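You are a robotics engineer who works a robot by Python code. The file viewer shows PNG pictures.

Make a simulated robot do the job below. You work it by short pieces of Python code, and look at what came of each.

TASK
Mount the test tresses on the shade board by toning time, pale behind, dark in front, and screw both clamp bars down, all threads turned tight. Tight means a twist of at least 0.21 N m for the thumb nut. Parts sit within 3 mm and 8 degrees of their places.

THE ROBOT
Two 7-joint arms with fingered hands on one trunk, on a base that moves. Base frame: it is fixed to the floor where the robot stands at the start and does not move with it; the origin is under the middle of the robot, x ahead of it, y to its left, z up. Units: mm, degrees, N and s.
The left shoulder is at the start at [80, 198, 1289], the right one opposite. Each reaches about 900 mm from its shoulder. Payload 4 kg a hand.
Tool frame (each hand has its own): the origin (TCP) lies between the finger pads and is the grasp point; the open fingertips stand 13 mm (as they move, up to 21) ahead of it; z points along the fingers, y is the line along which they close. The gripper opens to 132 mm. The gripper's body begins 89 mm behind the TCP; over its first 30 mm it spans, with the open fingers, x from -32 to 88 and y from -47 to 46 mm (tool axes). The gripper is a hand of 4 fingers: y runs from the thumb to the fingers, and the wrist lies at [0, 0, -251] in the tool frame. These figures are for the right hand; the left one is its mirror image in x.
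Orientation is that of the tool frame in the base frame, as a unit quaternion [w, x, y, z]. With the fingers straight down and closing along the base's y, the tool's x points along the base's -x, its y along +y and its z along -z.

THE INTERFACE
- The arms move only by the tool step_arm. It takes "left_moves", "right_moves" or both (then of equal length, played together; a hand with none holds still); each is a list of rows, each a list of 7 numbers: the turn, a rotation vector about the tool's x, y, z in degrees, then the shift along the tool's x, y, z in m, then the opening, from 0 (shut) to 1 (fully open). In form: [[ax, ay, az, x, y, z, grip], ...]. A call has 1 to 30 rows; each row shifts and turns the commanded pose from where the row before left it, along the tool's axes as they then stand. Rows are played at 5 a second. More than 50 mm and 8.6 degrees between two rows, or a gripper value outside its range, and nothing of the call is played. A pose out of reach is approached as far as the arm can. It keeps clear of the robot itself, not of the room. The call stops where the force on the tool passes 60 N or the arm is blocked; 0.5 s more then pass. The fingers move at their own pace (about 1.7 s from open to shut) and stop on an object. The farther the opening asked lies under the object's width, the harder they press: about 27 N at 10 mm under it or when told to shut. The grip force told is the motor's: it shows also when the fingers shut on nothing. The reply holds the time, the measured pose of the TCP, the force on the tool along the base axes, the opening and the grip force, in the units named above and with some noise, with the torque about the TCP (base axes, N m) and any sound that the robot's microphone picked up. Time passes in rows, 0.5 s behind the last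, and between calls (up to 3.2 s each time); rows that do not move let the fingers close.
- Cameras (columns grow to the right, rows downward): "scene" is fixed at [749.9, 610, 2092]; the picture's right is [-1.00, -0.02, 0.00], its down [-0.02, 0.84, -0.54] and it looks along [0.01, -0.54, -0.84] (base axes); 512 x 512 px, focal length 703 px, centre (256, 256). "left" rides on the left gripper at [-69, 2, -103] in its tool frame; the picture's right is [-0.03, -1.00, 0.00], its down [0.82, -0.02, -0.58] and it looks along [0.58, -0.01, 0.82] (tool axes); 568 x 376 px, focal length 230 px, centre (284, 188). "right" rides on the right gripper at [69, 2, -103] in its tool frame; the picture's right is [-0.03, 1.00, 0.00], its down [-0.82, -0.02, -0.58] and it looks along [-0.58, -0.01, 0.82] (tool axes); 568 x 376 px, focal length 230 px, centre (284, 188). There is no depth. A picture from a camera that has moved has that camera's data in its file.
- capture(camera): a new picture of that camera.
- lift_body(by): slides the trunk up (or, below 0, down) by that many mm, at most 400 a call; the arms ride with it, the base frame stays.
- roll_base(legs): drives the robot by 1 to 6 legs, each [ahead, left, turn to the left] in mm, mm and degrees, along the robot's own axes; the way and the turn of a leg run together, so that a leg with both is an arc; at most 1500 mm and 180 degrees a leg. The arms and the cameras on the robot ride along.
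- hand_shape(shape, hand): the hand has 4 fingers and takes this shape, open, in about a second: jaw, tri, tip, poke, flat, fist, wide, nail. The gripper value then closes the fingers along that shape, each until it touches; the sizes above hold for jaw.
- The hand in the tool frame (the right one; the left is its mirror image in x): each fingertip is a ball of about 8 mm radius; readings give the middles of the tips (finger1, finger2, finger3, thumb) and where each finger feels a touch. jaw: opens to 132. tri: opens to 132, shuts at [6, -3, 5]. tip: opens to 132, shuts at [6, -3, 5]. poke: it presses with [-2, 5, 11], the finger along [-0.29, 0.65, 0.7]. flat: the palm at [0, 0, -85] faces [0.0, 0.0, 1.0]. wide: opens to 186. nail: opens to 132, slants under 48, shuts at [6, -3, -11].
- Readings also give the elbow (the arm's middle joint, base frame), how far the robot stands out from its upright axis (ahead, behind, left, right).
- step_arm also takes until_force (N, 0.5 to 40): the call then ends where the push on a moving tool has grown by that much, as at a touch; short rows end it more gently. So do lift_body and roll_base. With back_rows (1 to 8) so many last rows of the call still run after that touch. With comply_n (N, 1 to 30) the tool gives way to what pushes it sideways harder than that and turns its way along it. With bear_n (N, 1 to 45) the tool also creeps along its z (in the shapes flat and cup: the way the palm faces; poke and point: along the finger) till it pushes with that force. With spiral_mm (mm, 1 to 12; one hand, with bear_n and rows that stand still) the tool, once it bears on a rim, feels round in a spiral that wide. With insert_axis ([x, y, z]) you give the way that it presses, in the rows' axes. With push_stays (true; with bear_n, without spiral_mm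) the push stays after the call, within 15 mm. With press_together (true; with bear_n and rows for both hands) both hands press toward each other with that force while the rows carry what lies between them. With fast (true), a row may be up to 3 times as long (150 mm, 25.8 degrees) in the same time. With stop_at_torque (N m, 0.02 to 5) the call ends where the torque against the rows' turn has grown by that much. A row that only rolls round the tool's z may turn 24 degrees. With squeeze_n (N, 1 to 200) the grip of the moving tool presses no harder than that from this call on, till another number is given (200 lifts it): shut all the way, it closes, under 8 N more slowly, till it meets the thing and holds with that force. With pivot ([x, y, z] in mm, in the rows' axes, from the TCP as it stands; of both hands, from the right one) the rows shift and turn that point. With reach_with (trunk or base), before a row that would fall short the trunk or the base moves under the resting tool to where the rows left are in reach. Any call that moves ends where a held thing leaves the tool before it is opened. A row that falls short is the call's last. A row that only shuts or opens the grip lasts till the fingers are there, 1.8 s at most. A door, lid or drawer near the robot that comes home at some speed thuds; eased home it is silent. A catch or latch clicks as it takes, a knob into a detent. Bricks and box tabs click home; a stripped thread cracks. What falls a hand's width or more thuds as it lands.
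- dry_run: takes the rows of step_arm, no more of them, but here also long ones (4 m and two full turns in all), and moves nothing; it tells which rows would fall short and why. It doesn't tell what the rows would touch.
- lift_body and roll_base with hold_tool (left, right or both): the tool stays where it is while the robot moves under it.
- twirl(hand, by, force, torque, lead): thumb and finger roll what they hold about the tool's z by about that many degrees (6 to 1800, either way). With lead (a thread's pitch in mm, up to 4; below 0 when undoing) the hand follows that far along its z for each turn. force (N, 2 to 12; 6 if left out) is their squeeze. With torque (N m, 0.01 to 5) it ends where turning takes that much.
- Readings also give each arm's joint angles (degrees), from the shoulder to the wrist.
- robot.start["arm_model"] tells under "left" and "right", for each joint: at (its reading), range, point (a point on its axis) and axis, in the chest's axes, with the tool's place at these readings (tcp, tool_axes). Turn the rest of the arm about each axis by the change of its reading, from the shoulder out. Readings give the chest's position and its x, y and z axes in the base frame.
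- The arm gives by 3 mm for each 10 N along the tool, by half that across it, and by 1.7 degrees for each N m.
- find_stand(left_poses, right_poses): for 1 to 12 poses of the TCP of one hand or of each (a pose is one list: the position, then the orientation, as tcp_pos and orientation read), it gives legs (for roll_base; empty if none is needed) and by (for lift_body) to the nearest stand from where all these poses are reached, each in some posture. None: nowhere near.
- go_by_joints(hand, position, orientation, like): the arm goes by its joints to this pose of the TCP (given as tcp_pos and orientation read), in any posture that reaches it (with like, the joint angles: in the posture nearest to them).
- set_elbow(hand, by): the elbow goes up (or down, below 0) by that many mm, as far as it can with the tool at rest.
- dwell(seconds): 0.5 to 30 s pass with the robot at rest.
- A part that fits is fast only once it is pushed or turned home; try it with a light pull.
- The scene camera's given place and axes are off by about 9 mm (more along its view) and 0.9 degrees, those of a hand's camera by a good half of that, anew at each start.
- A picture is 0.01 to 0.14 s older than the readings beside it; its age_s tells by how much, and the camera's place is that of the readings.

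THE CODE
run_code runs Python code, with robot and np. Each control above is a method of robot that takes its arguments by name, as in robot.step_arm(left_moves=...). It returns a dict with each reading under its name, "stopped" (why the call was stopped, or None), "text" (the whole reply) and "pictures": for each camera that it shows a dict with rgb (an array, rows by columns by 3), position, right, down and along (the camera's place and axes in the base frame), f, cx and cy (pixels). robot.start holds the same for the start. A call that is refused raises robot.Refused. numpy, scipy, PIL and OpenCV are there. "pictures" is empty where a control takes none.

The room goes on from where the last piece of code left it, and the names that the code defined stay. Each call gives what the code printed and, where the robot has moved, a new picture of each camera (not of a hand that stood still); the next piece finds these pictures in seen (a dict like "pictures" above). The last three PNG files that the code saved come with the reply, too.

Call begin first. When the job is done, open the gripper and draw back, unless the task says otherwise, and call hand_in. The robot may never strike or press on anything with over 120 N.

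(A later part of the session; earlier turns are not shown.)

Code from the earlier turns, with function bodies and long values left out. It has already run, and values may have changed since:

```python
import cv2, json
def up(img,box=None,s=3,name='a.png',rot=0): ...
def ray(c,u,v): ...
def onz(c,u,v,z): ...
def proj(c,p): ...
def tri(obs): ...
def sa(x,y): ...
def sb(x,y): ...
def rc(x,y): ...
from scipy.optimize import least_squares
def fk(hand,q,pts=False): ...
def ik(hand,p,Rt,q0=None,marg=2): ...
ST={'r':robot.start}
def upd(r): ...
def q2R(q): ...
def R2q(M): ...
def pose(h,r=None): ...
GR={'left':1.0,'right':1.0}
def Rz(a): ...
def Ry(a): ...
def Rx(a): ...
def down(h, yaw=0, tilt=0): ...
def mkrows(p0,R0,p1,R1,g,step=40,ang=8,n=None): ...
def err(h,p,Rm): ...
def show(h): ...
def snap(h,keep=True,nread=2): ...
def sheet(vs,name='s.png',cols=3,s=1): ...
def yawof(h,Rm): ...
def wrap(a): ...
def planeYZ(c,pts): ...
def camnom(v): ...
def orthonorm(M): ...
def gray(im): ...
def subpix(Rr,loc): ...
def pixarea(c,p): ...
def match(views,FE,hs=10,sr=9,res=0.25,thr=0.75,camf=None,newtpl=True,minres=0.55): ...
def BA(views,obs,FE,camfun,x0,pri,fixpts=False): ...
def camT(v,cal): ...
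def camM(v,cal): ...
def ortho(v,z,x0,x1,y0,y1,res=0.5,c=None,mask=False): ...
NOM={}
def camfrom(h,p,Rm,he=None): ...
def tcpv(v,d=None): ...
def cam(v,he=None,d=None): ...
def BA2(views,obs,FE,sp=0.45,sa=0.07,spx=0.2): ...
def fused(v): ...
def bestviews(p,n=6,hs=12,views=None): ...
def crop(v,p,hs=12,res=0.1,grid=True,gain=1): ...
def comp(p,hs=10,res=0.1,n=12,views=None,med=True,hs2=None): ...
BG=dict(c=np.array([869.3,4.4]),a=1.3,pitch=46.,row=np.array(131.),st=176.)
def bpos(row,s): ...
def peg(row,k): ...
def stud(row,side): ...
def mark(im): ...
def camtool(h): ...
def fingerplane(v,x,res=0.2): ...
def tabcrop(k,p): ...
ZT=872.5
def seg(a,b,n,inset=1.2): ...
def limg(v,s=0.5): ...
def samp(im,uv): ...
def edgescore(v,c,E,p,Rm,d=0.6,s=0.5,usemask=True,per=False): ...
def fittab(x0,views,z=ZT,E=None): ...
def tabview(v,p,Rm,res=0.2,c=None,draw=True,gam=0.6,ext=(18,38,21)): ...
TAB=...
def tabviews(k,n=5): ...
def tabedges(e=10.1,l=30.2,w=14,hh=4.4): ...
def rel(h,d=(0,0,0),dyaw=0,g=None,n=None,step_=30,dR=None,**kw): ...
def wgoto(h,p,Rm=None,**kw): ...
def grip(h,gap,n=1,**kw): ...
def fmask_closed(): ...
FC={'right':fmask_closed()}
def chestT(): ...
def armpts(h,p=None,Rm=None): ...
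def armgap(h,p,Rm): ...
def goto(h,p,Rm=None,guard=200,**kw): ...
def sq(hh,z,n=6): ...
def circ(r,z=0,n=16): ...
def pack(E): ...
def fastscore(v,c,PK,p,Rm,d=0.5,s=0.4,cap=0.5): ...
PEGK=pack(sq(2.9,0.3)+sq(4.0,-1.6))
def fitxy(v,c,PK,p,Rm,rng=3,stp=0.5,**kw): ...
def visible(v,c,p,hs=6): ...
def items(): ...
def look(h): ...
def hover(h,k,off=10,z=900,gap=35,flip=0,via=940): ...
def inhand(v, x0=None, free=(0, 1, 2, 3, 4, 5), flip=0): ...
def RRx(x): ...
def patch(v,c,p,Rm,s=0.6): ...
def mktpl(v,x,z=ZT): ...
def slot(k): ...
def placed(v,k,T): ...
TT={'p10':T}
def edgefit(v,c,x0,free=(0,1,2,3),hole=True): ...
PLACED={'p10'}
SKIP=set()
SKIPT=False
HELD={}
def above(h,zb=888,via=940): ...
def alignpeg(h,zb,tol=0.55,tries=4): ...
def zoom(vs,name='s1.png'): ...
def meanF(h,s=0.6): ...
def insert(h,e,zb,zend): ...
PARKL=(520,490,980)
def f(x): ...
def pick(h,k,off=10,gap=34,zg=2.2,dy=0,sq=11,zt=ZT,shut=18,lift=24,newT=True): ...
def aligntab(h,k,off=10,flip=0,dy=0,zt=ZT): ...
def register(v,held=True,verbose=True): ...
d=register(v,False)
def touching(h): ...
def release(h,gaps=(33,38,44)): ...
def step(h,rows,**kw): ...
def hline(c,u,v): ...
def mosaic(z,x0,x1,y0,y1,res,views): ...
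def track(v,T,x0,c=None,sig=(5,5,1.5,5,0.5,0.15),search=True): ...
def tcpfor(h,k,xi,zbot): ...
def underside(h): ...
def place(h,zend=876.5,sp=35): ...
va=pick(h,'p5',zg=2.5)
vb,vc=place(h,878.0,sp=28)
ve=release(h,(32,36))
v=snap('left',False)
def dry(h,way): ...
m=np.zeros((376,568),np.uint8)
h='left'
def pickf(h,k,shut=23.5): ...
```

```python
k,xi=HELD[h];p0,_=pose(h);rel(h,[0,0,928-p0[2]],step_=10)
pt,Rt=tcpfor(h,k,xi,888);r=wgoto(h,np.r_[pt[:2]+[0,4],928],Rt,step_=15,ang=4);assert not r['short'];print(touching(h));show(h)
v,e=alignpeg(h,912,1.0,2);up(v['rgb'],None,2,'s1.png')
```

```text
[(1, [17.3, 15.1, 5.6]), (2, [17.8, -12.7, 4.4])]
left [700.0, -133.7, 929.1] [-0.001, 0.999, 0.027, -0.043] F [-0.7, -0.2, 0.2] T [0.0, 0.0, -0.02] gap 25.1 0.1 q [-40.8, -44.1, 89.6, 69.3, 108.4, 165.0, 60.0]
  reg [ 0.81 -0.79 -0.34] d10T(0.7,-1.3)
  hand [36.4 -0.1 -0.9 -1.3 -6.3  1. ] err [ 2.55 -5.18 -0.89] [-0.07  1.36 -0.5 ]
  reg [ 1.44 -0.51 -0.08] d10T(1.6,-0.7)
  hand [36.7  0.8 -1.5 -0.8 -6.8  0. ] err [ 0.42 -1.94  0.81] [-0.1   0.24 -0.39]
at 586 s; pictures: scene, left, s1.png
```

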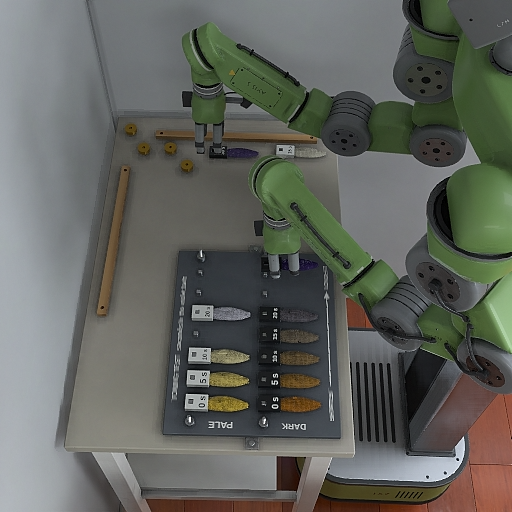

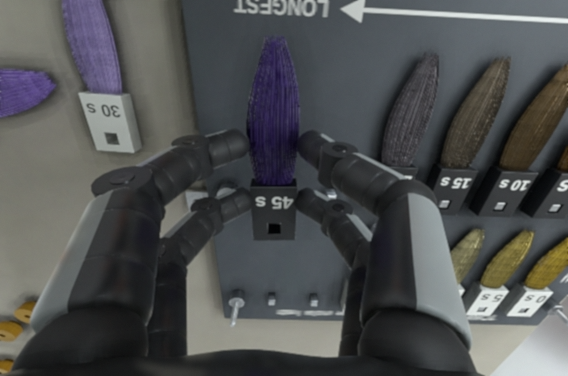

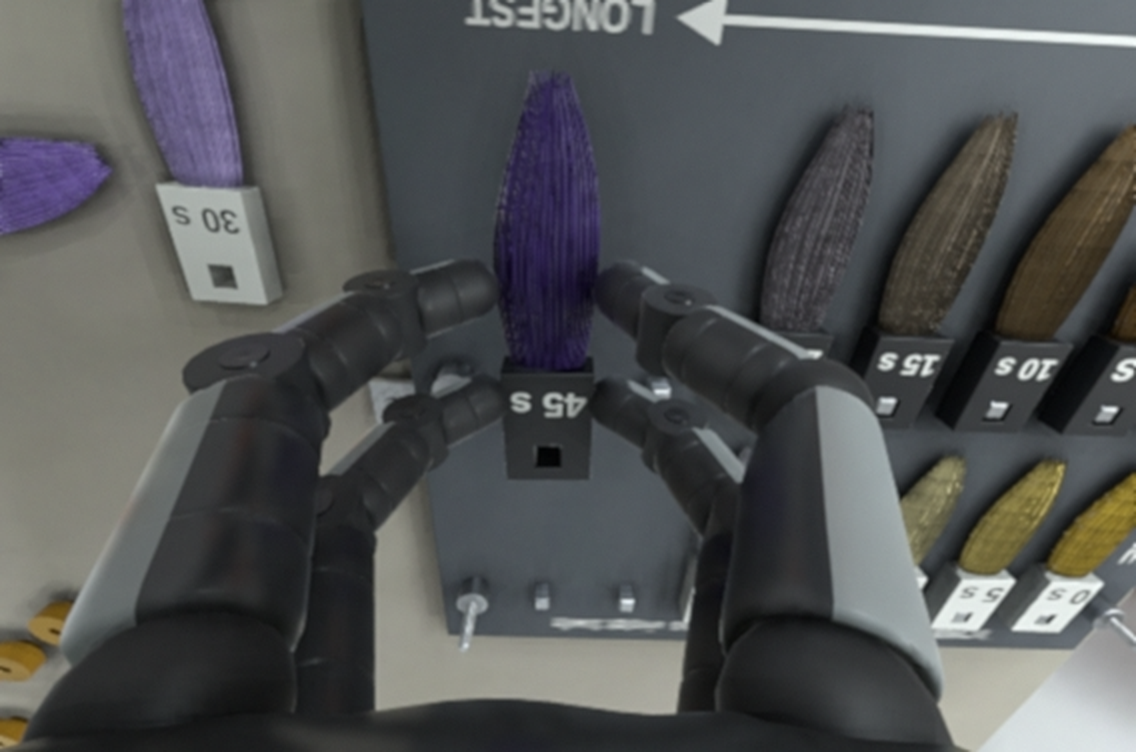

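```python
REG0={'right':np.array([-0.2,-0.4,-0.3]),'left':np.array([1.8,-0.7,0])}
def register(v,held=True,verbose=True):
    c=cam(v);vv=dict(v);m=v['fm'].copy();d0=REG0[v['h']]
    if held: m[:(250 if v['h'] in HELD and HELD[v['h']][1][0]>20 else 220),235:330]=1
    vv['fm']=m;A=[];b=[];names=[]
    taken={slot(k) for k in PLACED}
    for key,p,PK in items():
        if key in taken or key in SKIP or not visible(vv,c,p,5 if PK is PEGK else 8) or pixarea(c,p)<0.7: continue
        x,sc=fitxy(vv,c,PK,p+[*d0[:2],0],Rz(BG['a']),2.0)
        if sc<10: continue
        t=(p-c['position'])[:2]/(c['position'][2]-p[2]);A.append([[1,0,t[0]],[0,1,t[1]]]);b.append(x+d0[:2]);names.append('%s%s'%key)
    for k in PLACED:
        p=peg(*slot(k))+[0,0,1.4]
        if SKIPT or k not in TT or not visible(vv,c,p+[-10,0,0],12) or pixarea(c,p)<0.7: continue
        x,q=track(vv,TT[k],[*(p+[*d0[:2],0]),BG['a'],0,0],c=c,sig=(3,3,.01,1.5,.01,.01),search=False)
        if q<0.6: continue
        t=(p-c['position'])[:2]/(c['position'][2]-p[2]);A.append([[1,0,t[0]],[0,1,t[1]]]);b.append(x[:2]-p[:2]);names.append(k+'T')
    if not A: print('  no landmarks');return d0.copy()
    A=np.array(A);b=np.array(b)
    r=least_squares(lambda d:np.r_[((A@d-b)/0.4).ravel(),(d-d0)/0.7],d0.copy(),loss='soft_l1')
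    if verbose: print('  reg',r.x.round(2),' '.join('%s(%.1f,%.1f)'%(n,*x) for n,x in zip(names,b)))
    return r.x
r=rel(h,[0,-0.4,-20],n=8,until_force=3);assert not r['stopped']
vb,e=alignpeg(h,887.5,0.65);vc=insert(h,e,887.5,876);zoom([vb,vc])
```

```text
reg [ 1.54 -0.96 -0.69] d10T(1.0,-2.0)
  hand [36.9  1.5 -1.5 -0.5 -6.8 -0.1] err [ 0.18  1.18 -3.29] [-0.17  0.29 -0.71]
  no landmarks
  hand [36.7  0.1 -1.4 -1.3 -6.8  0.1] err [-0.38  0.7   0.44] [-0.14  0.2   0.68]
  no landmarks
  hand [36.5 -0.  -1.  -1.1 -6.8  0.1] err [ 0.48 -0.05  0.43] [ 0.3  -0.31 -0.17]
  underside 877.8 [ 36.6   0.7  -0.9  -1.7 -10.    0.1] 0.95 F [1.1, -0.6, -0.4]
  F [ 0.28 -0.16 -0.21] shift [ 0. -0.]
  underside 876.1 [ 36.5  -0.1  -0.   -1.6 -10.6   0.1] 0.94 F [0.6, 0.3, 0.9]
  F [ 0.09  0.32 -0.36] shift [0. 0.]
  total shift [0. 0.]
at 597 s; pictures: scene, left, s1.png
```

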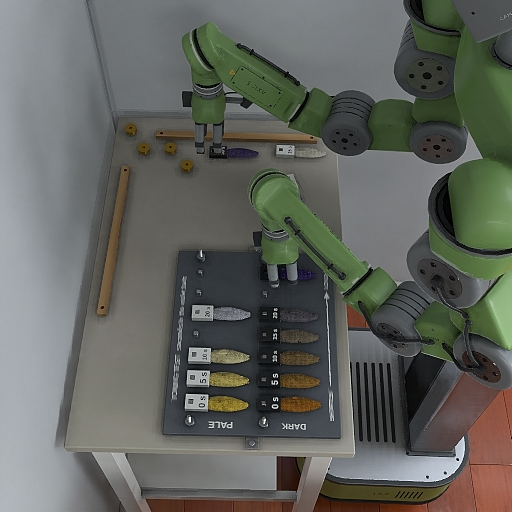

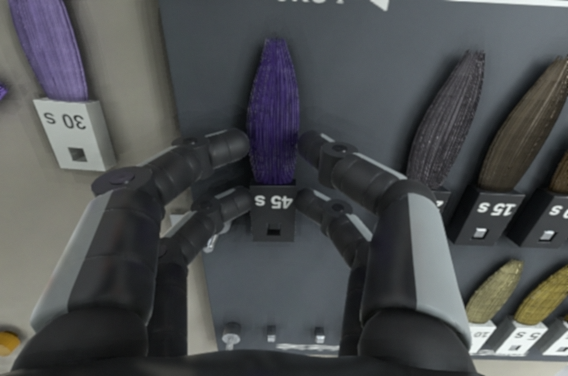

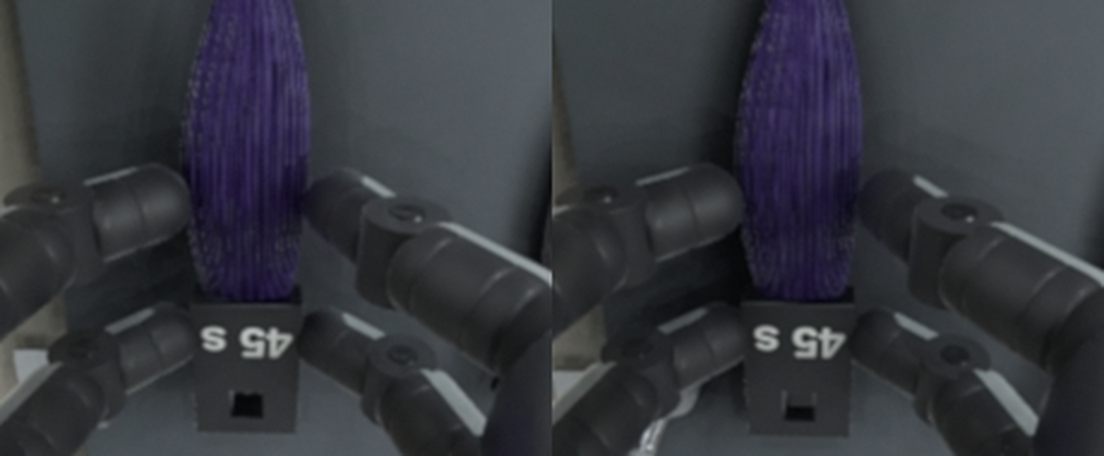

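```python
ve=release(h,(40,46,52));zoom([ve])
rel(h,[0,0,30]);
for k,off in (('p30',10),('p45',37),('p15',10)):
    x=TAB[k];p=np.r_[x[:2],0]+Rz(x[2])@[-off,0,0]
    for hh in ('right',):
        print(k,hh,end=' ');dry(hh,[(p+[0,0,925],down(hh,x[2])),(p+[0,0,875],down(hh,x[2]))])
```

```text
open 40 39.2 [] [0.6, 0.4, 0.3]
  reg [ 1.33 -0.78 -0.39] d10T(0.9,-1.3)
d45 placed: off [-1.22 -0.3   1.62  0.11 -2.87  0.17] match 0.87
p30 right 4 right hand would fall short: row 2, 3, 4 (row 2: the arm would meet the robot's body; short by 80.0 mm and 0.0 degrees; another posture of the arm reaches the last pose; with reach_with the robot looks for a place from which the rows are in reach)
p45 right 3 right hand would fall short: row 1, 2, 3 (row 1: the arm would meet the robot's body; short by 20.0 mm and 7.0 degrees; the last pose is in reach with the trunk moved by 50.0 mm; with reach_with the robot looks for a place from which the rows are in reach)
p15 right 3 right hand would fall short: row 2 (row 2: the arm would meet the robot's body; short by 74.0 mm and 0.0 degrees; another posture of the arm reaches the last pose; with reach_with the robot looks for a place from which the rows are in reach)
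at 601 s; pictures: scene, left, s1.png
```

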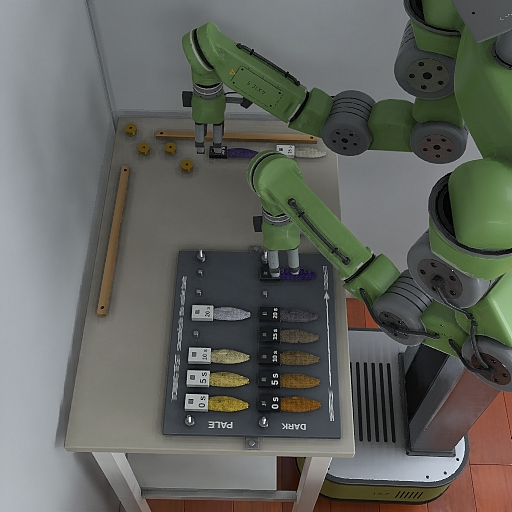

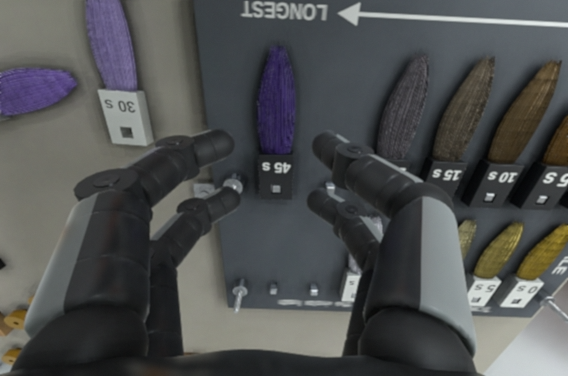

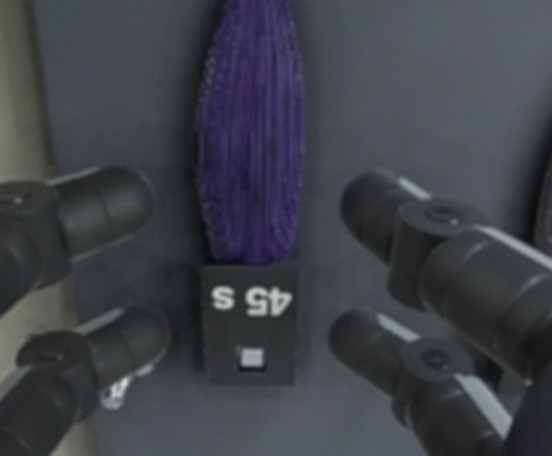

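```python
goto('left',(820,60,965),down('left',0));goto('left',(830,280,975),down('left',20));goto('left',(720,420,980),down('left',50));goto('left',PARKL,down('left',90))
r=upd(robot.lift_body(by=70));print(r['chest position'],r['right_tcp_pos'],r['left_tcp_pos'])
h='right';wgoto(h,[850,-400,945],down(h,0));show(h);print(ST['r']['chest position'])
for k,off in (('p30',10),('p45',37),('p15',10),('d30',10)):
    x=TAB[k];p=np.r_[x[:2],0]+Rz(x[2])@[-off,0,0]
    print(k,end=' ');dry(h,[(p+[0,0,940],down(h,x[2])),(p+[0,0,875],down(h,x[2]))])
```

```text
[400.5, -119.6, 1370.3] [869.9, -420.4, 1025.3] [521.0, 489.9, 1049.8]
right [851.3, -400.3, 947.1] [-0.001, -0.001, 1.0, -0.001] F [0.3, -0.6, -0.8] T [-0.03, 0.0, 0.0] gap 31.6 0.0 q [12.7, -23.3, 70.7, 62.3, 124.8, 141.5, 22.2]
[398.9, -119.8, 1370.3]
p30 4 every row is in reach
p45 3 right hand would fall short: row 2 (row 2: the arm would meet the robot's body; short by 14.0 mm and 6.0 degrees; another posture of the arm reaches the last pose; with reach_with the robot looks for a place from which the rows are in reach)
p15 3 every row is in reach
d30 2 every row is in reach
at 611 s; pictures: scene, right, left
```

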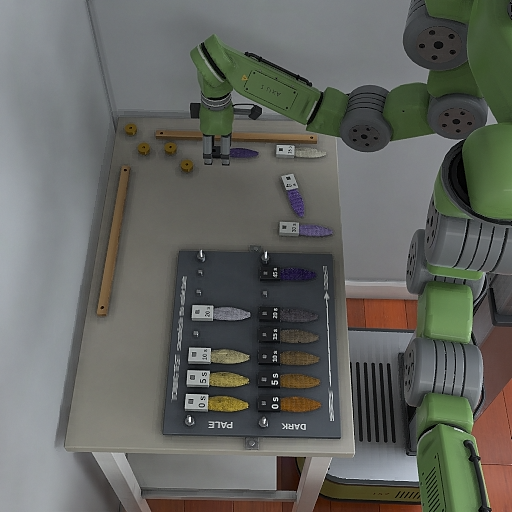

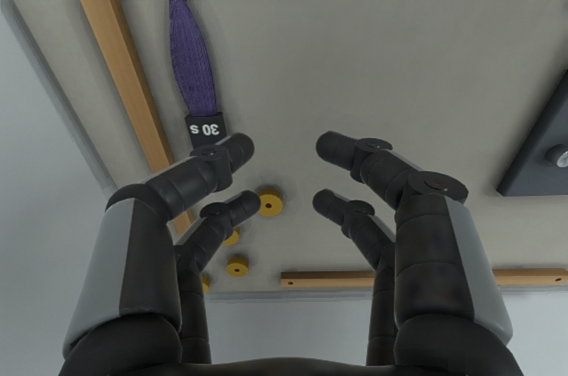

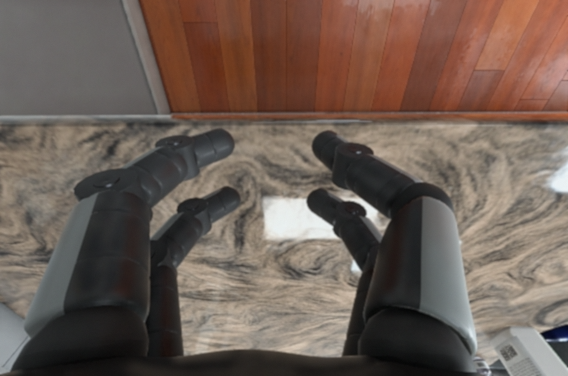

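```python
va=pick(h,'d30',zg=2.5);show(h);vb,vc=place(h,878.0,sp=28);ve=release(h,(32,36));zoom([va,vc,ve])
```

```text
d30 map diff [ 1.5 -3.6  0.5] move [ 0.83 -3.63  0.  ] 0.72 z 901.5 tilt [-0.12 -0.   -0.  ]
d30 map diff [ 0.8 -4.4  0.6] move [ 0.59 -0.83  0.  ] -0.31 z 889.4 tilt [-0.02 -0.07 -0.  ]
STOPPED stopped in row 7 (right hand): the force on the tool changed by as much as was asked; the commanded pose now lies on the row's line, as far along as the tool got
  before grip [10.16 -0.72 -2.23 -0.33 -0.39 -0.03] 0.986 z 873.6
  before grip [10.22 -0.53 -3.02 -0.36  0.26 -0.01] 0.985
  gap 24.8 11.1 [[18.2, 14.4, 5.6], [-18.3, 14.6, 4.7], [-18.1, -14.0, 5.1], [19.0, -14.1, 5.4]]
  held [10.44 -0.2  -2.54 -0.76  0.18 -0.11] 0.941 gap 24.8 10.6
right [858.3, -465.9, 900.4] [-0.001, -0.02, 1.0, 0.0] F [-0.2, 0.0, 0.1] T [0.01, 0.03, -0.01] gap 24.8 10.6 q [21.5, -14.4, 59.1, 59.0, 132.8, 130.4, 19.2]
  reg [ 0.55 -0.31  0.2 ] d10T(0.9,-0.1)
  hand [10.4 -0.1 -2.3 -0.6  0.2 -0. ] err [-0.66 -1.32 -4.71] [ 0.11 -0.07  0.06]
  reg [ 0.   -0.46 -0.25] d10T(-0.1,-0.8)
  hand [10.4 -0.1 -2.4 -0.6  0.3 -0. ] err [-0.05 -0.34 -0.26] [ 0.15 -0.04  0.07]
  underside 877.2 [10.4 -0.5 -2.3 -1.3  0.3 -0.1] 0.96 F [-0.9, 1.2, -0.4]
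  F [ 0.29  0.99 -0.42] shift [0.  0.3]
  total shift [0.  0.3]
  open 32 31.4 [] [0.1, 0.1, 0.0]
  reg [ 0.07 -0.74 -0.48] d10T(-0.1,-1.4)
d30 placed: off [-0.5  -0.48  0.84 -0.73 -0.31 -0.01] match 0.86
at 636 s; pictures: scene, right, s1.png
```

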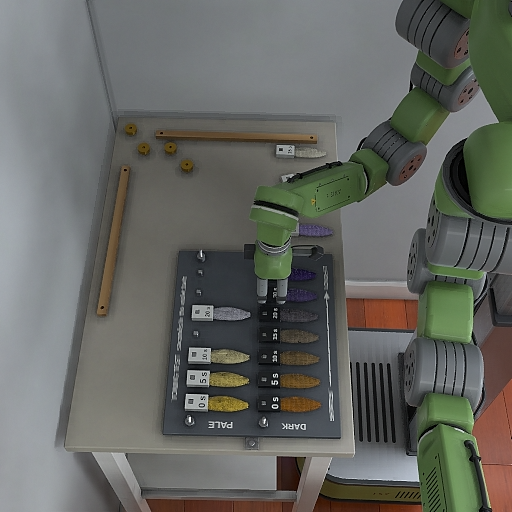

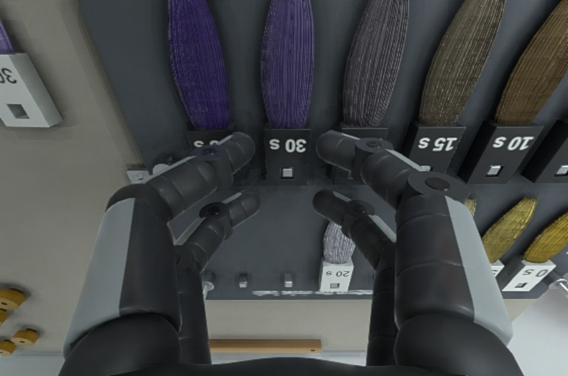

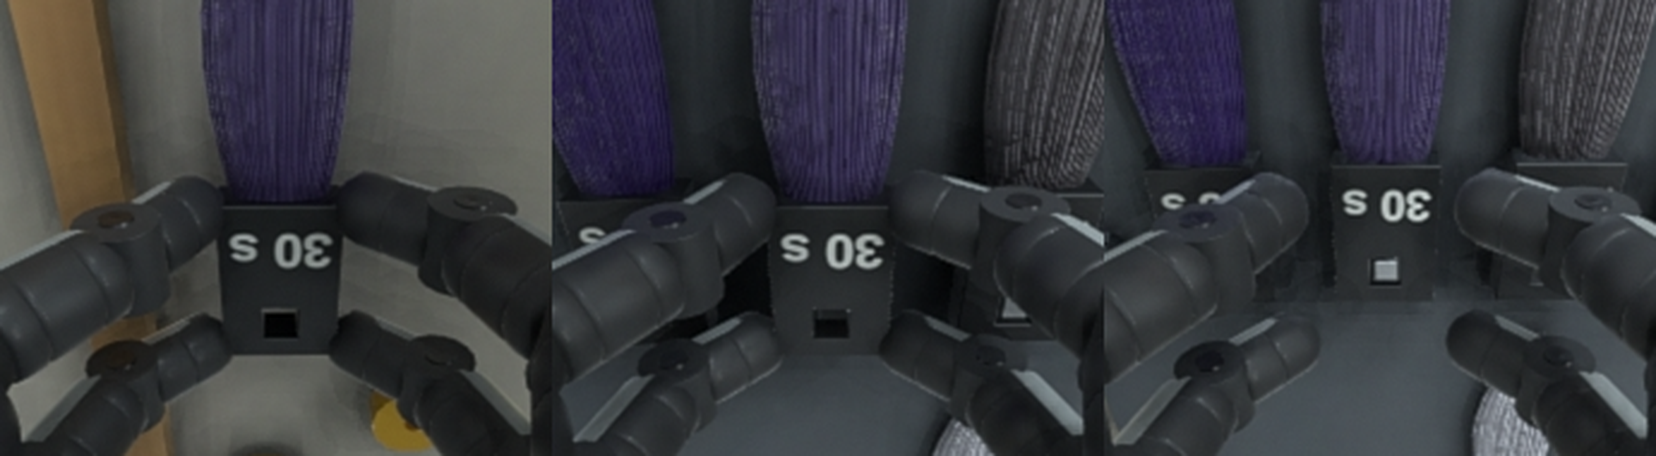

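```python
assert 'd30' in PLACED and not HELD
rel(h,[0,0,35]);wgoto(h,[820,-300,940],down(h,0));wgoto(h,[760,-465,935],down(h,0));v=look(h);x=fittab(TAB['p15'],[v]);print(x,x-TAB['p15']);TAB['p15']=x
up(v['rgb'],None,2,'s1.png')
```

```text
[ 714.93760698 -475.90871476   -0.27094424] [ 0.7278258  -1.1154594  -0.94095291]
at 641 s; pictures: scene, right, s1.png
```

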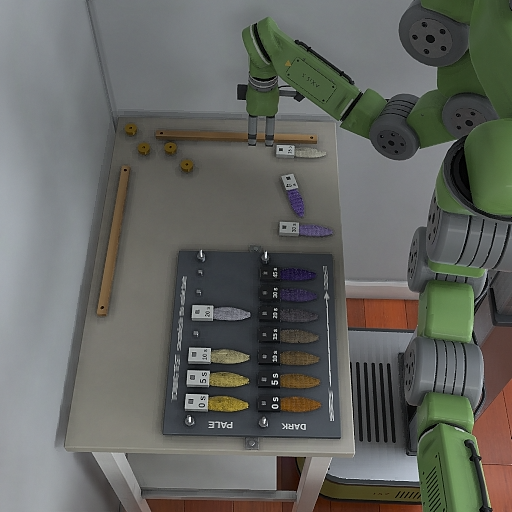

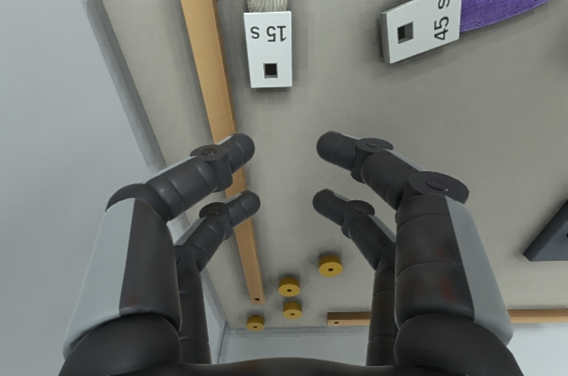

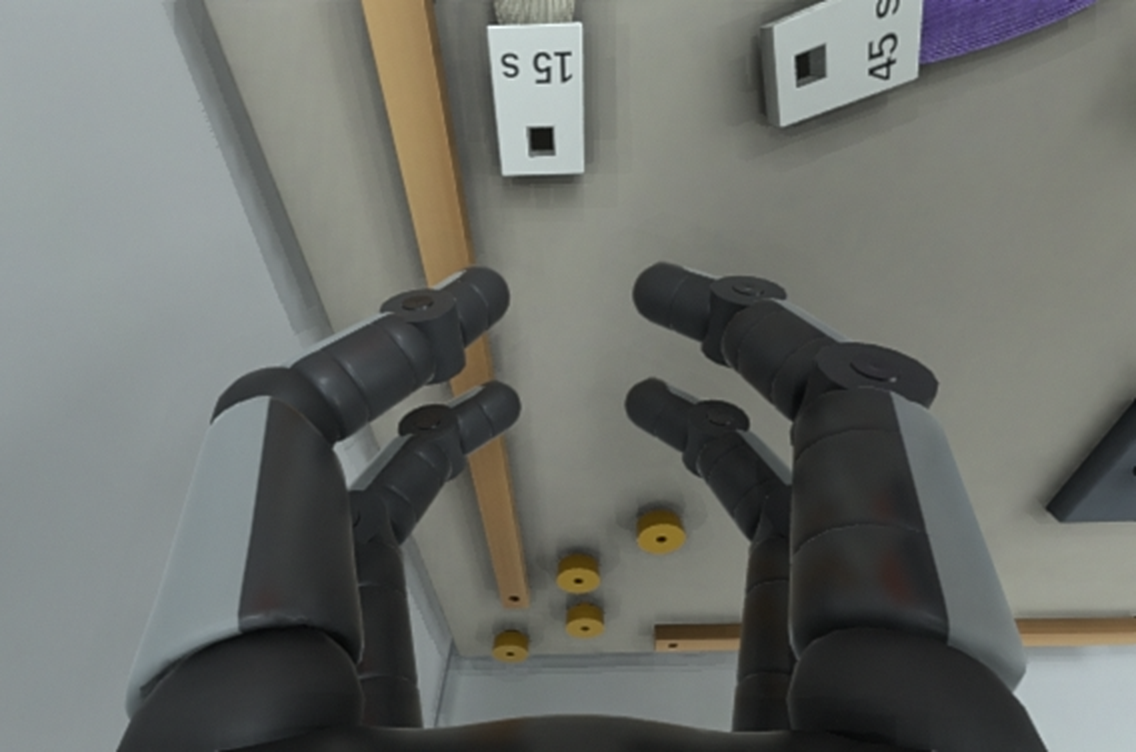

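```python
x=TAB['p15'];c0=np.r_[x[:2],0]+Rz(x[2])@[-10,0,0]
wgoto(h,c0+[0,0,925],down(h,0),g=3/132);wgoto(h,c0+[0,0,893],down(h,0),step_=15)
v,x,p,d,dT,dyaw=aligntab(h,'p15')
r=rel(h,d*0.8+[0,0,-10],n=10,until_force=2.5);show(h);print(touching(h))
r=rel(h,[0,22,0],n=8,bear_n=3);show(h)
rel(h,[0,0,18],g=34/132,n=3);grip(h,34,2);v=look(h);TAB['p15']=TAB['p15']+[0,20,0];x=fittab(TAB['p15'],[v]);print(x);up(v['rgb'],None,2,'s1.png')
```

```text
STOPPED stopped in row 2 (right hand): the arm was blocked (arm near the robot's body); the commanded pose is now the measured one
Traceback (most recent call last):
  File "code72", line 3, in <module>
    wgoto(h,c0+[0,0,925],down(h,0),g=3/132);wgoto(h,c0+[0,0,893],down(h,0),step_=15)
    ~~~~~^^^^^^^^^^^^^^^^^^^^^^^^^^^^^^^^^^
  File "code25", line 12, in wgoto
    def wgoto(h,p,Rm=None,**kw): return goto(h,np.array(p,float)-NOM[h]['b'],Rm,**kw)
                                        ~~~~^^^^^^^^^^^^^^^^^^^^^^^^^^^^^^^^^^^^^^^^^
  File "code27", line 22, in goto
    if r['stopped'] and 'until_force' not in kw: raise RuntimeError('stopped')
                                                 ^^^^^^^^^^^^^^^^^^^^^^^^^^^^^
RuntimeError: stopped
at 643 s; pictures: scene, right
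```

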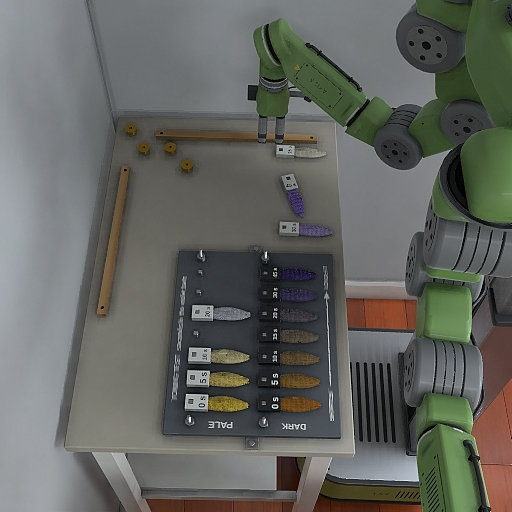

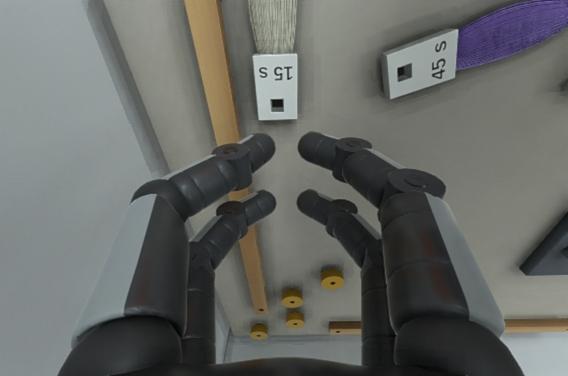

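```python
show(h);print(ST['r']['chest position'])
wgoto(h,[830,-420,985],down(h,0),step_=25)
r=upd(robot.lift_body(by=-35));r=upd(robot.roll_base(legs=[[-110,0,0]]));print(r['text'])
v=look(h);print(v['nom']['position']-v['p']-v['R']@NOM[h]['o'])
```

```text
right [739.3, -471.4, 932.3] [0.001, 0.002, 1.0, -0.001] F [0.3, -0.2, 0.3] T [-0.02, 0.03, 0.02] gap 9.7 2.3 q [30.7, -38.3, 66.0, 85.0, 120.4, 147.2, 0.3]
[399.3, -120.8, 1364.0]
clock: 647.1
left_tcp_pos: [410.2, 488.8, 1016.5]
left_orientation: [-0.001, 0.709, 0.705, 0.002]
left_wrist_force: [-0.6, -0.6, -0.1]
left_ft_torque: [0.05, -0.04, 0.01]
left_finger_gap: 39.4
left_gripper_force: 0.1
left_shape: tip
left_fingertips: [[-18.4, 27.9, 4.5], [17.9, 28.1, 5.1], [18.6, -28.1, 4.3], [-18.1, -27.9, 5.1]]
left_joint angles: [83.9, -14.9, 83.2, 49.6, 107.5, 162.1, 23.1]
left_elbow: [379.3, 201.2, 1154.8]
right_tcp_pos: [720.1, -422.2, 953.3]
right_orientation: [0.002, 0.004, 1.0, -0.002]
right_wrist_force: [-0.2, 0.0, 0.2]
right_ft_torque: [0.01, 0.0, 0.02]
right_finger_gap: 2.2
right_gripper_force: 0.0
right_shape: tip
right_fingertips: [[18.0, 9.1, 5.3], [-18.5, 9.0, 5.2], [-18.1, -9.0, 6.5], [18.1, -8.9, 5.4]]
right_joint angles: [16.4, -27.4, 75.5, 65.7, 118.1, 150.0, 12.3]
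right_elbow: [436.1, -340.7, 1113.1]
trunk travel left (down, up): [-757.0, 83.0]
robot x, y, heading: [288.1, -120.7, 0.1]
stands out: [482.0, 275.0, 667.0, 354.0]
chest position: [285.3, -122.0, 1347.6]
chest axes: [[1.0, 0.0025, 0.0013], [-0.0025, 1.0, -0.0008], [-0.0013, 0.0008, 1.0]]
stops so far: 2, the hardest at 64 N
[-1.57413721  0.58387571  0.0737422 ]
at 648 s; pictures: scene, right, left
```

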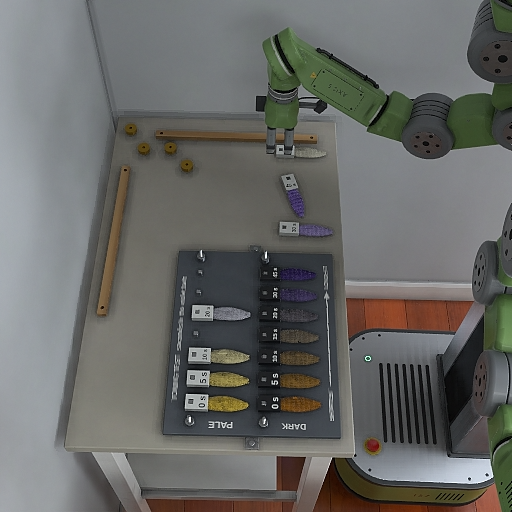

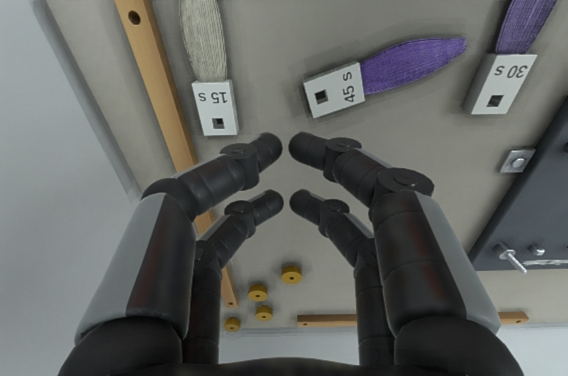

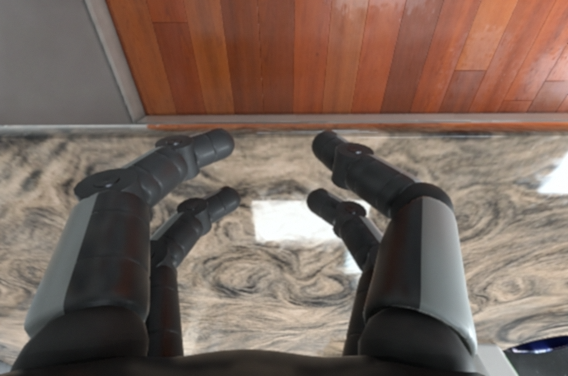

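```python
for k in ('p15','p45','p30'): print(k,(fittab(TAB[k],[v])-TAB[k]).round(2))
x=TAB['p15'];c0=np.r_[x[:2],0]+Rz(x[2])@[-10,0,0]
wgoto(h,c0+[20,0,925],down(h,0),g=3/132,step_=20);v=look(h);x=fittab(TAB['p15'],[v]);p,Rm=tcpv(v);print(x);TAB['p15']=x
c0=np.r_[x[:2],0]+Rz(x[2])@[-10,0,0];rel(h,c0+[0,0,892]-p,step_=12);print(tcpv(look(h))[0],c0)
r=rel(h,[0,0,-9],n=9,until_force=2.5);show(h);print(touching(h))
r=rel(h,[0,22,0],n=8,bear_n=3);show(h)
rel(h,[0,0,18],n=3);grip(h,34,2);v=look(h);x=fittab(TAB['p15']+[0,20,0],[v]);print(x);up(v['rgb'],None,2,'s1.png')
```

```text
p15 [ 2.88  0.31 -0.72]
p45 [-2.   -0.31 -0.05]
p30 [-1.58 -0.49  0.13]
[ 714.78430184 -475.91131412    0.02709698]
[ 702.16941255 -475.08339607  892.91144503] [ 704.78430296 -475.91604344    0.        ]
STOPPED stopped in row 8 (right hand): the force on the tool changed by as much as was asked; the commanded pose now lies on the row's line, as far along as the tool got
right [704.1, -476.6, 886.7] [0.001, 0.001, 1.0, 0.0] F [-0.3, -0.2, 0.5] T [0.0, 0.02, 0.01] gap 2.2 0.1 q [25.4, -22.8, 61.1, 68.5, 128.9, 136.0, 13.6]
[(1, [-16.6, 7.8, 14.6]), (2, [-16.2, -8.9, 15.0])]
right [703.5, -455.7, 886.6] [0.0, 0.0, 1.0, -0.003] F [0.1, -0.3, 3.0] T [-0.04, 0.05, 0.0] gap 3.1 0.0 q [22.2, -24.5, 61.1, 70.7, 128.3, 136.5, 16.4]
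[ 718.67222025 -454.54049911    0.83012145]
at 658 s; pictures: scene, right, s1.png
```

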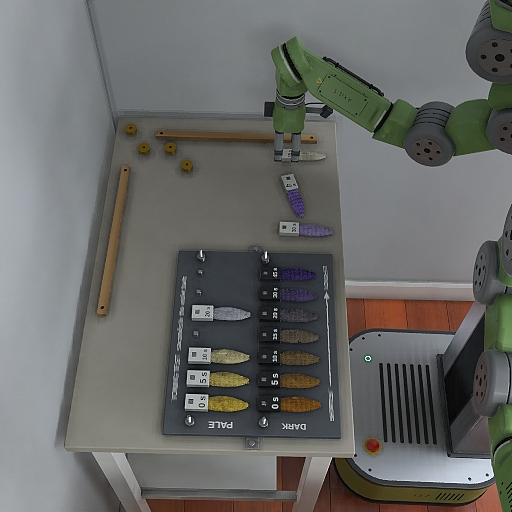

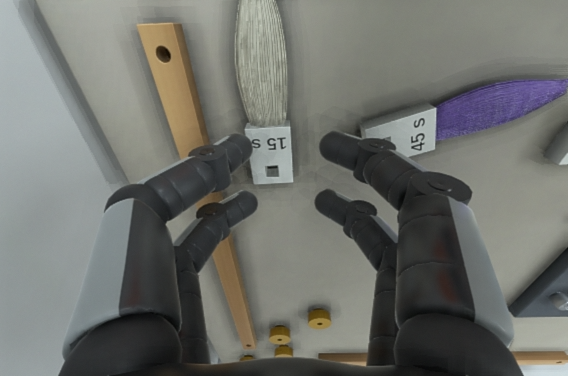

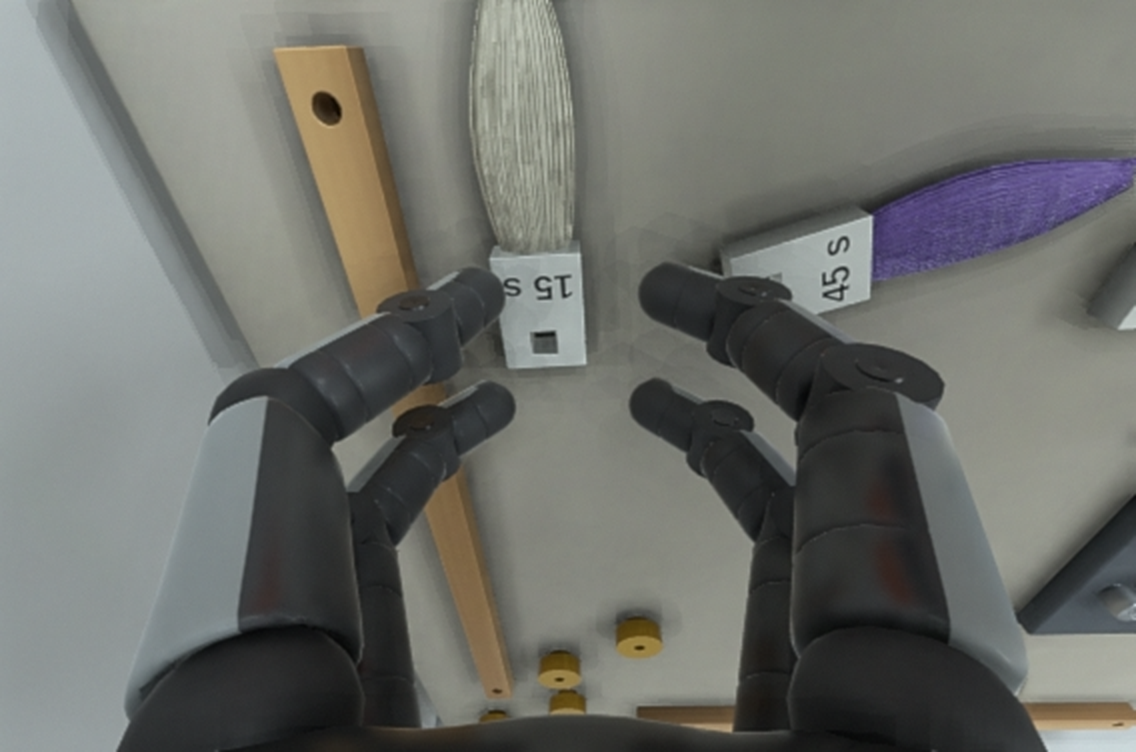

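```python
p=onz(cam(v),272,171,ZT);x=fittab([p[0],p[1],2],[v]);print(p,x);TAB['p15']=x
va=pick(h,'p15',zg=2.5);show(h);vb,vc=place(h,878.0,sp=28);ve=release(h,(32,36));zoom([va,vc,ve])
```

```text
[ 712.90206408 -464.25128682  872.5       ] [ 712.59901415 -464.49240705    2.18215229]
p15 map diff [1.  0.  0.2] move [ 1.93 -0.89  0.  ] 0.37 z 900.9 tilt [-0.41 -0.03 -0.  ]
p15 map diff [ 0.5 -0.7  0.3] move [-0.43  0.58  0.  ] -0.14 z 888.7 tilt [ 0.11 -0.12 -0.  ]
  before grip [ 9.66  0.26 -2.67 -0.07  0.07  0.04] 0.984 z 874.8
  gap 24.2 11.5 [[19.0, 14.5, 5.6], [-18.5, 13.9, 5.2], [-19.3, -14.3, 4.8], [18.4, -13.4, 5.0]]
  held [ 9.59 -0.09 -1.66 -1.47 -0.73 -0.04] 0.978 gap 23.9 11.0
right [704.9, -466.7, 898.0] [-0.001, -0.023, 1.0, -0.001] F [-0.5, -0.2, 0.5] T [0.02, -0.01, -0.01] gap 23.9 11.0 q [23.7, -24.1, 63.5, 69.0, 126.6, 139.0, 10.6]
  reg [ 0.12 -0.49 -0.21] p6(0.2,-0.6) pR(-0.0,0.1) p0T(-0.1,-0.7)
  hand [ 9.6 -0.3 -1.6 -1.5 -0.1  0. ] err [-1.22 -1.02 -8.69] [0.13 0.06 0.17]
  reg [-0.39 -0.56 -0.1 ] p6(-0.3,-0.5) p0T(-0.6,-0.7)
  hand [ 9.6 -0.3 -1.6 -1.5 -0.2  0. ] err [-0.05 -0.08 -0.3 ] [0.02 0.16 0.16]
  underside 877.0 [ 9.6 -0.6 -1.7 -1.4  0.2  0.1] 0.96 F [-1.5, 0.0, 0.4]
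  F [-1.13 -0.65  0.52] shift [-0.34 -0.  ]
  total shift [-0.34  0.  ]
  open 32 29.9 [] [-0.4, 0.6, 0.4]
  reg [ 0.17 -0.33 -0.85] p6(-0.1,0.3) pR(-0.4,1.2) p0T(-0.3,-1.3)
p15 placed: off [ 0.07 -0.17 -0.02  0.18  0.21  0.13] match 0.92
at 682 s; pictures: scene, right, s1.png
```

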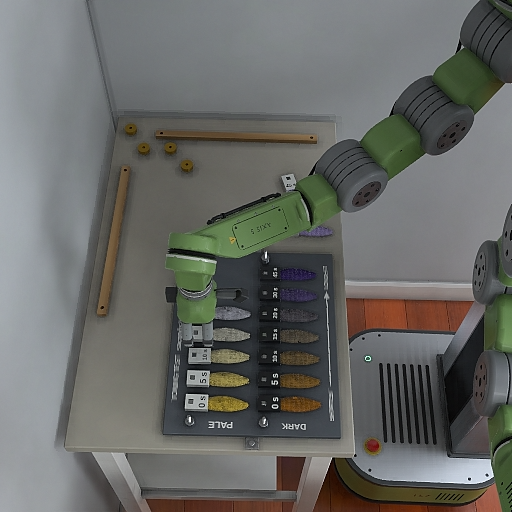

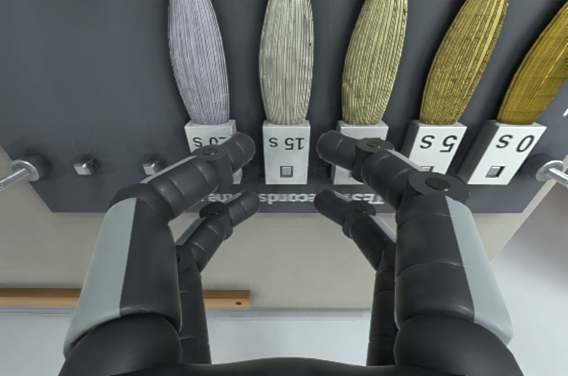

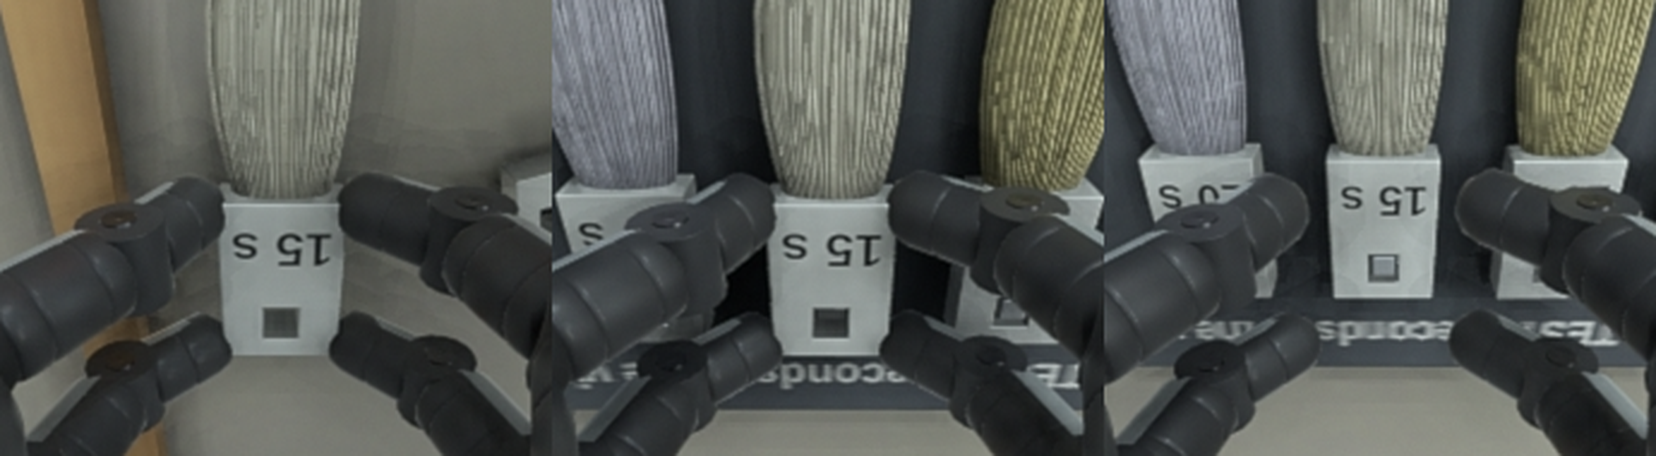

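```python
x=TAB['p45'];p=np.r_[x[:2],0]+Rz(x[2])@[-37,0,0];rel(h,[0,0,35]);dry(h,[(p+[0,0,940],down(h,x[2])),(p+[0,0,875],down(h,x[2]))])
wgoto(h,[760,-300,940],down(h,-40))
pickf(h,'p45',shut=22.5);show(h)
```

```text
6 every row is in reach
p45 map diff [-1.5 -0.2 -0.1] move [-2.25  0.18  0.  ] -0.16 z 898.7 tilt [ 0.04 -0.14 -0.  ]
p45 map diff [-1.  -1.4  0.1] move [-1.33 -1.06  0.  ] -0.0 z 890.3 tilt [ 0.04 -0.11  0.  ]
p45 map diff [-1.6 -1.1 -0. ] move [-0.24 -0.45  0.  ] -0.06 z 889.5 tilt [ 0.04 -0.15  0.  ]
  before grip [38.46 -0.53 -3.21 -0.51 -0.04 -0.01] 0.988 z 875.3
  before grip [36.76 -0.56 -2.66 -0.43  0.05 -0.07] 0.985
  gap 22.3 3.8 [None, [-18.2, 14.4, 5.0], [-18.5, -14.0, 5.1], None]
STOPPED stopped in row 3 (right hand): the held thing left the tool; the commanded pose is now the measured one
  held [36.67 -1.12 -2.61 -0.32 -2.95  0.12] 0.982 gap 23.0 0.1
[36.75 -0.84 -1.89 -0.38 -4.03  0.98] 0.9823371202118824 [(1, [-17.0, 13.4, 5.5]), (2, [-17.9, -13.7, 6.1])] [[18.0, 18.7, 4.7], [-17.4, 19.0, 5.4], [-17.9, -20.1, 5.7], [18.2, -18.5, 5.6]]
[36.67 -0.68 -1.54 -0.45 -3.81  0.05] 0.9815586961303676 [(1, [-17.3, 14.6, 5.4]), (2, [-17.8, -14.5, 4.8])] [[18.0, 18.7, 4.7], [-17.4, 19.0, 5.4], [-18.6, -20.6, 4.9], [18.2, -18.5, 5.6]]
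right [686.0, -359.5, 888.5] [-0.001, 0.589, 0.808, -0.001] F [-0.5, 0.5, 0.2] T [0.01, -0.02, 0.01] gap 23.3 0.1 q [7.5, -22.9, 41.2, 93.0, 122.4, 144.9, 97.3]
at 703 s; pictures: scene, right, s1.png
```

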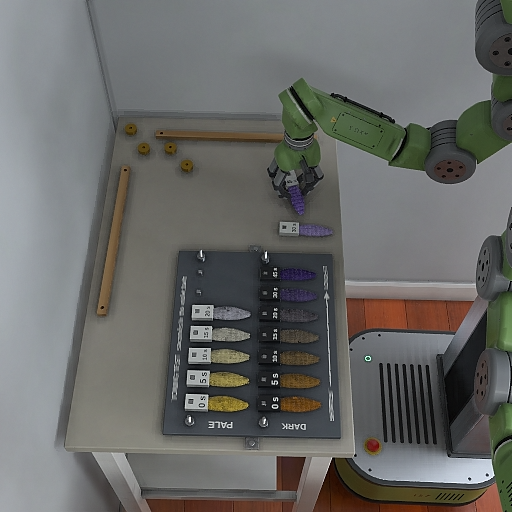

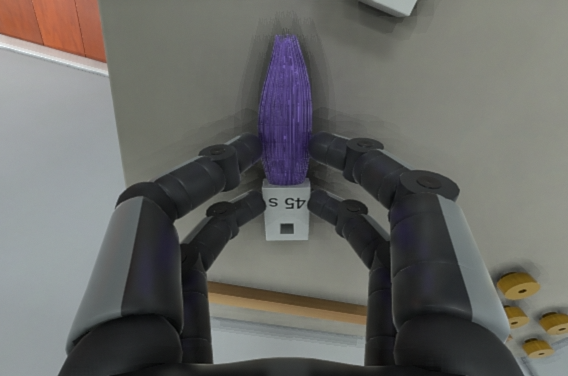

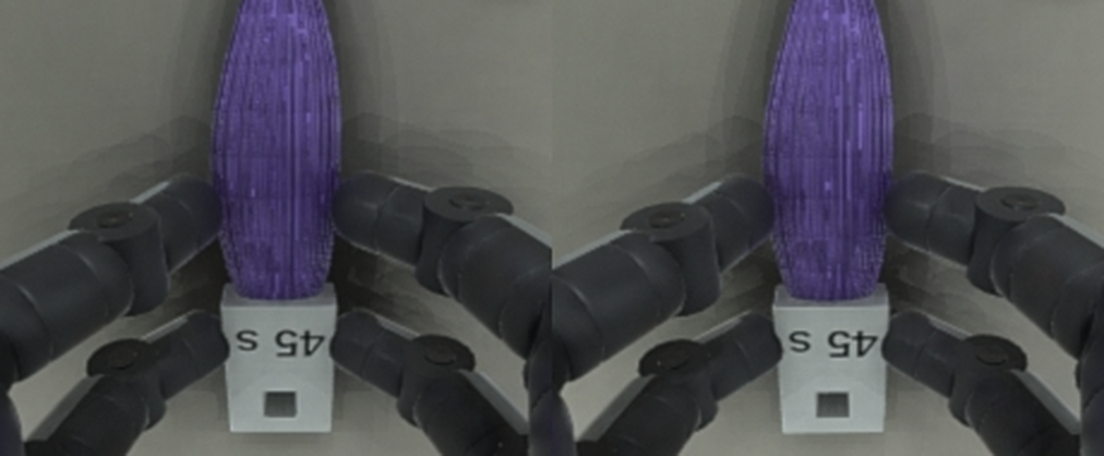

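```python
vb,vc=place(h,876,sp=18);ve=release(h,(40,46,52));zoom([vb,vc,ve])
```

```text
reg [ 0.23 -0.69 -0.39] p10T(0.1,-1.2)
  hand [36.7 -0.5 -1.2 -0.  -4.4  0.1] err [ 1.85 -0.74 -3.63] [ 0.09  0.46 -0.3 ]
  reg [ 0.9  -0.46 -0.  ] p10T(1.1,-0.5)
  hand [36.8 -0.6 -1.4 -0.1 -4.3  0. ] err [ 0.54 -0.72 -0.07] [-0.17  0.22  0.06]
  no landmarks
  hand [36.9 -0.7 -1.8  0.3 -4.1  1.4] err [-1.69 -0.59 -3.74] [-0.25 -0.06 -0.33]
  no landmarks
  hand [36.8 -0.6 -1.6 -0.2 -3.9  0.2] err [-0.87  1.21 -1.21] [-0.21 -0.14  0.21]
  no landmarks
  hand [36.5 -0.  -0.7  0.1 -4.3 -0.1] err [ 0.22 -0.3  -0.82] [-0.26  0.19 -0.1 ]
  underside 876.1 [36.3 -0.6  0.1 -0.1 -8.2  0.1] 0.97 F [1.0, 1.0, 0.4]
  F [ 0.68  0.29 -0.05] shift [0. 0.]
  total shift [0. 0.]
  open 40 40.1 [] [0.4, -0.1, -0.5]
  no landmarks
p45 placed: off [ 0.74  0.69  0.26 -0.04  0.09  0.45] match 0.93
at 723 s; pictures: scene, right, s1.png
```

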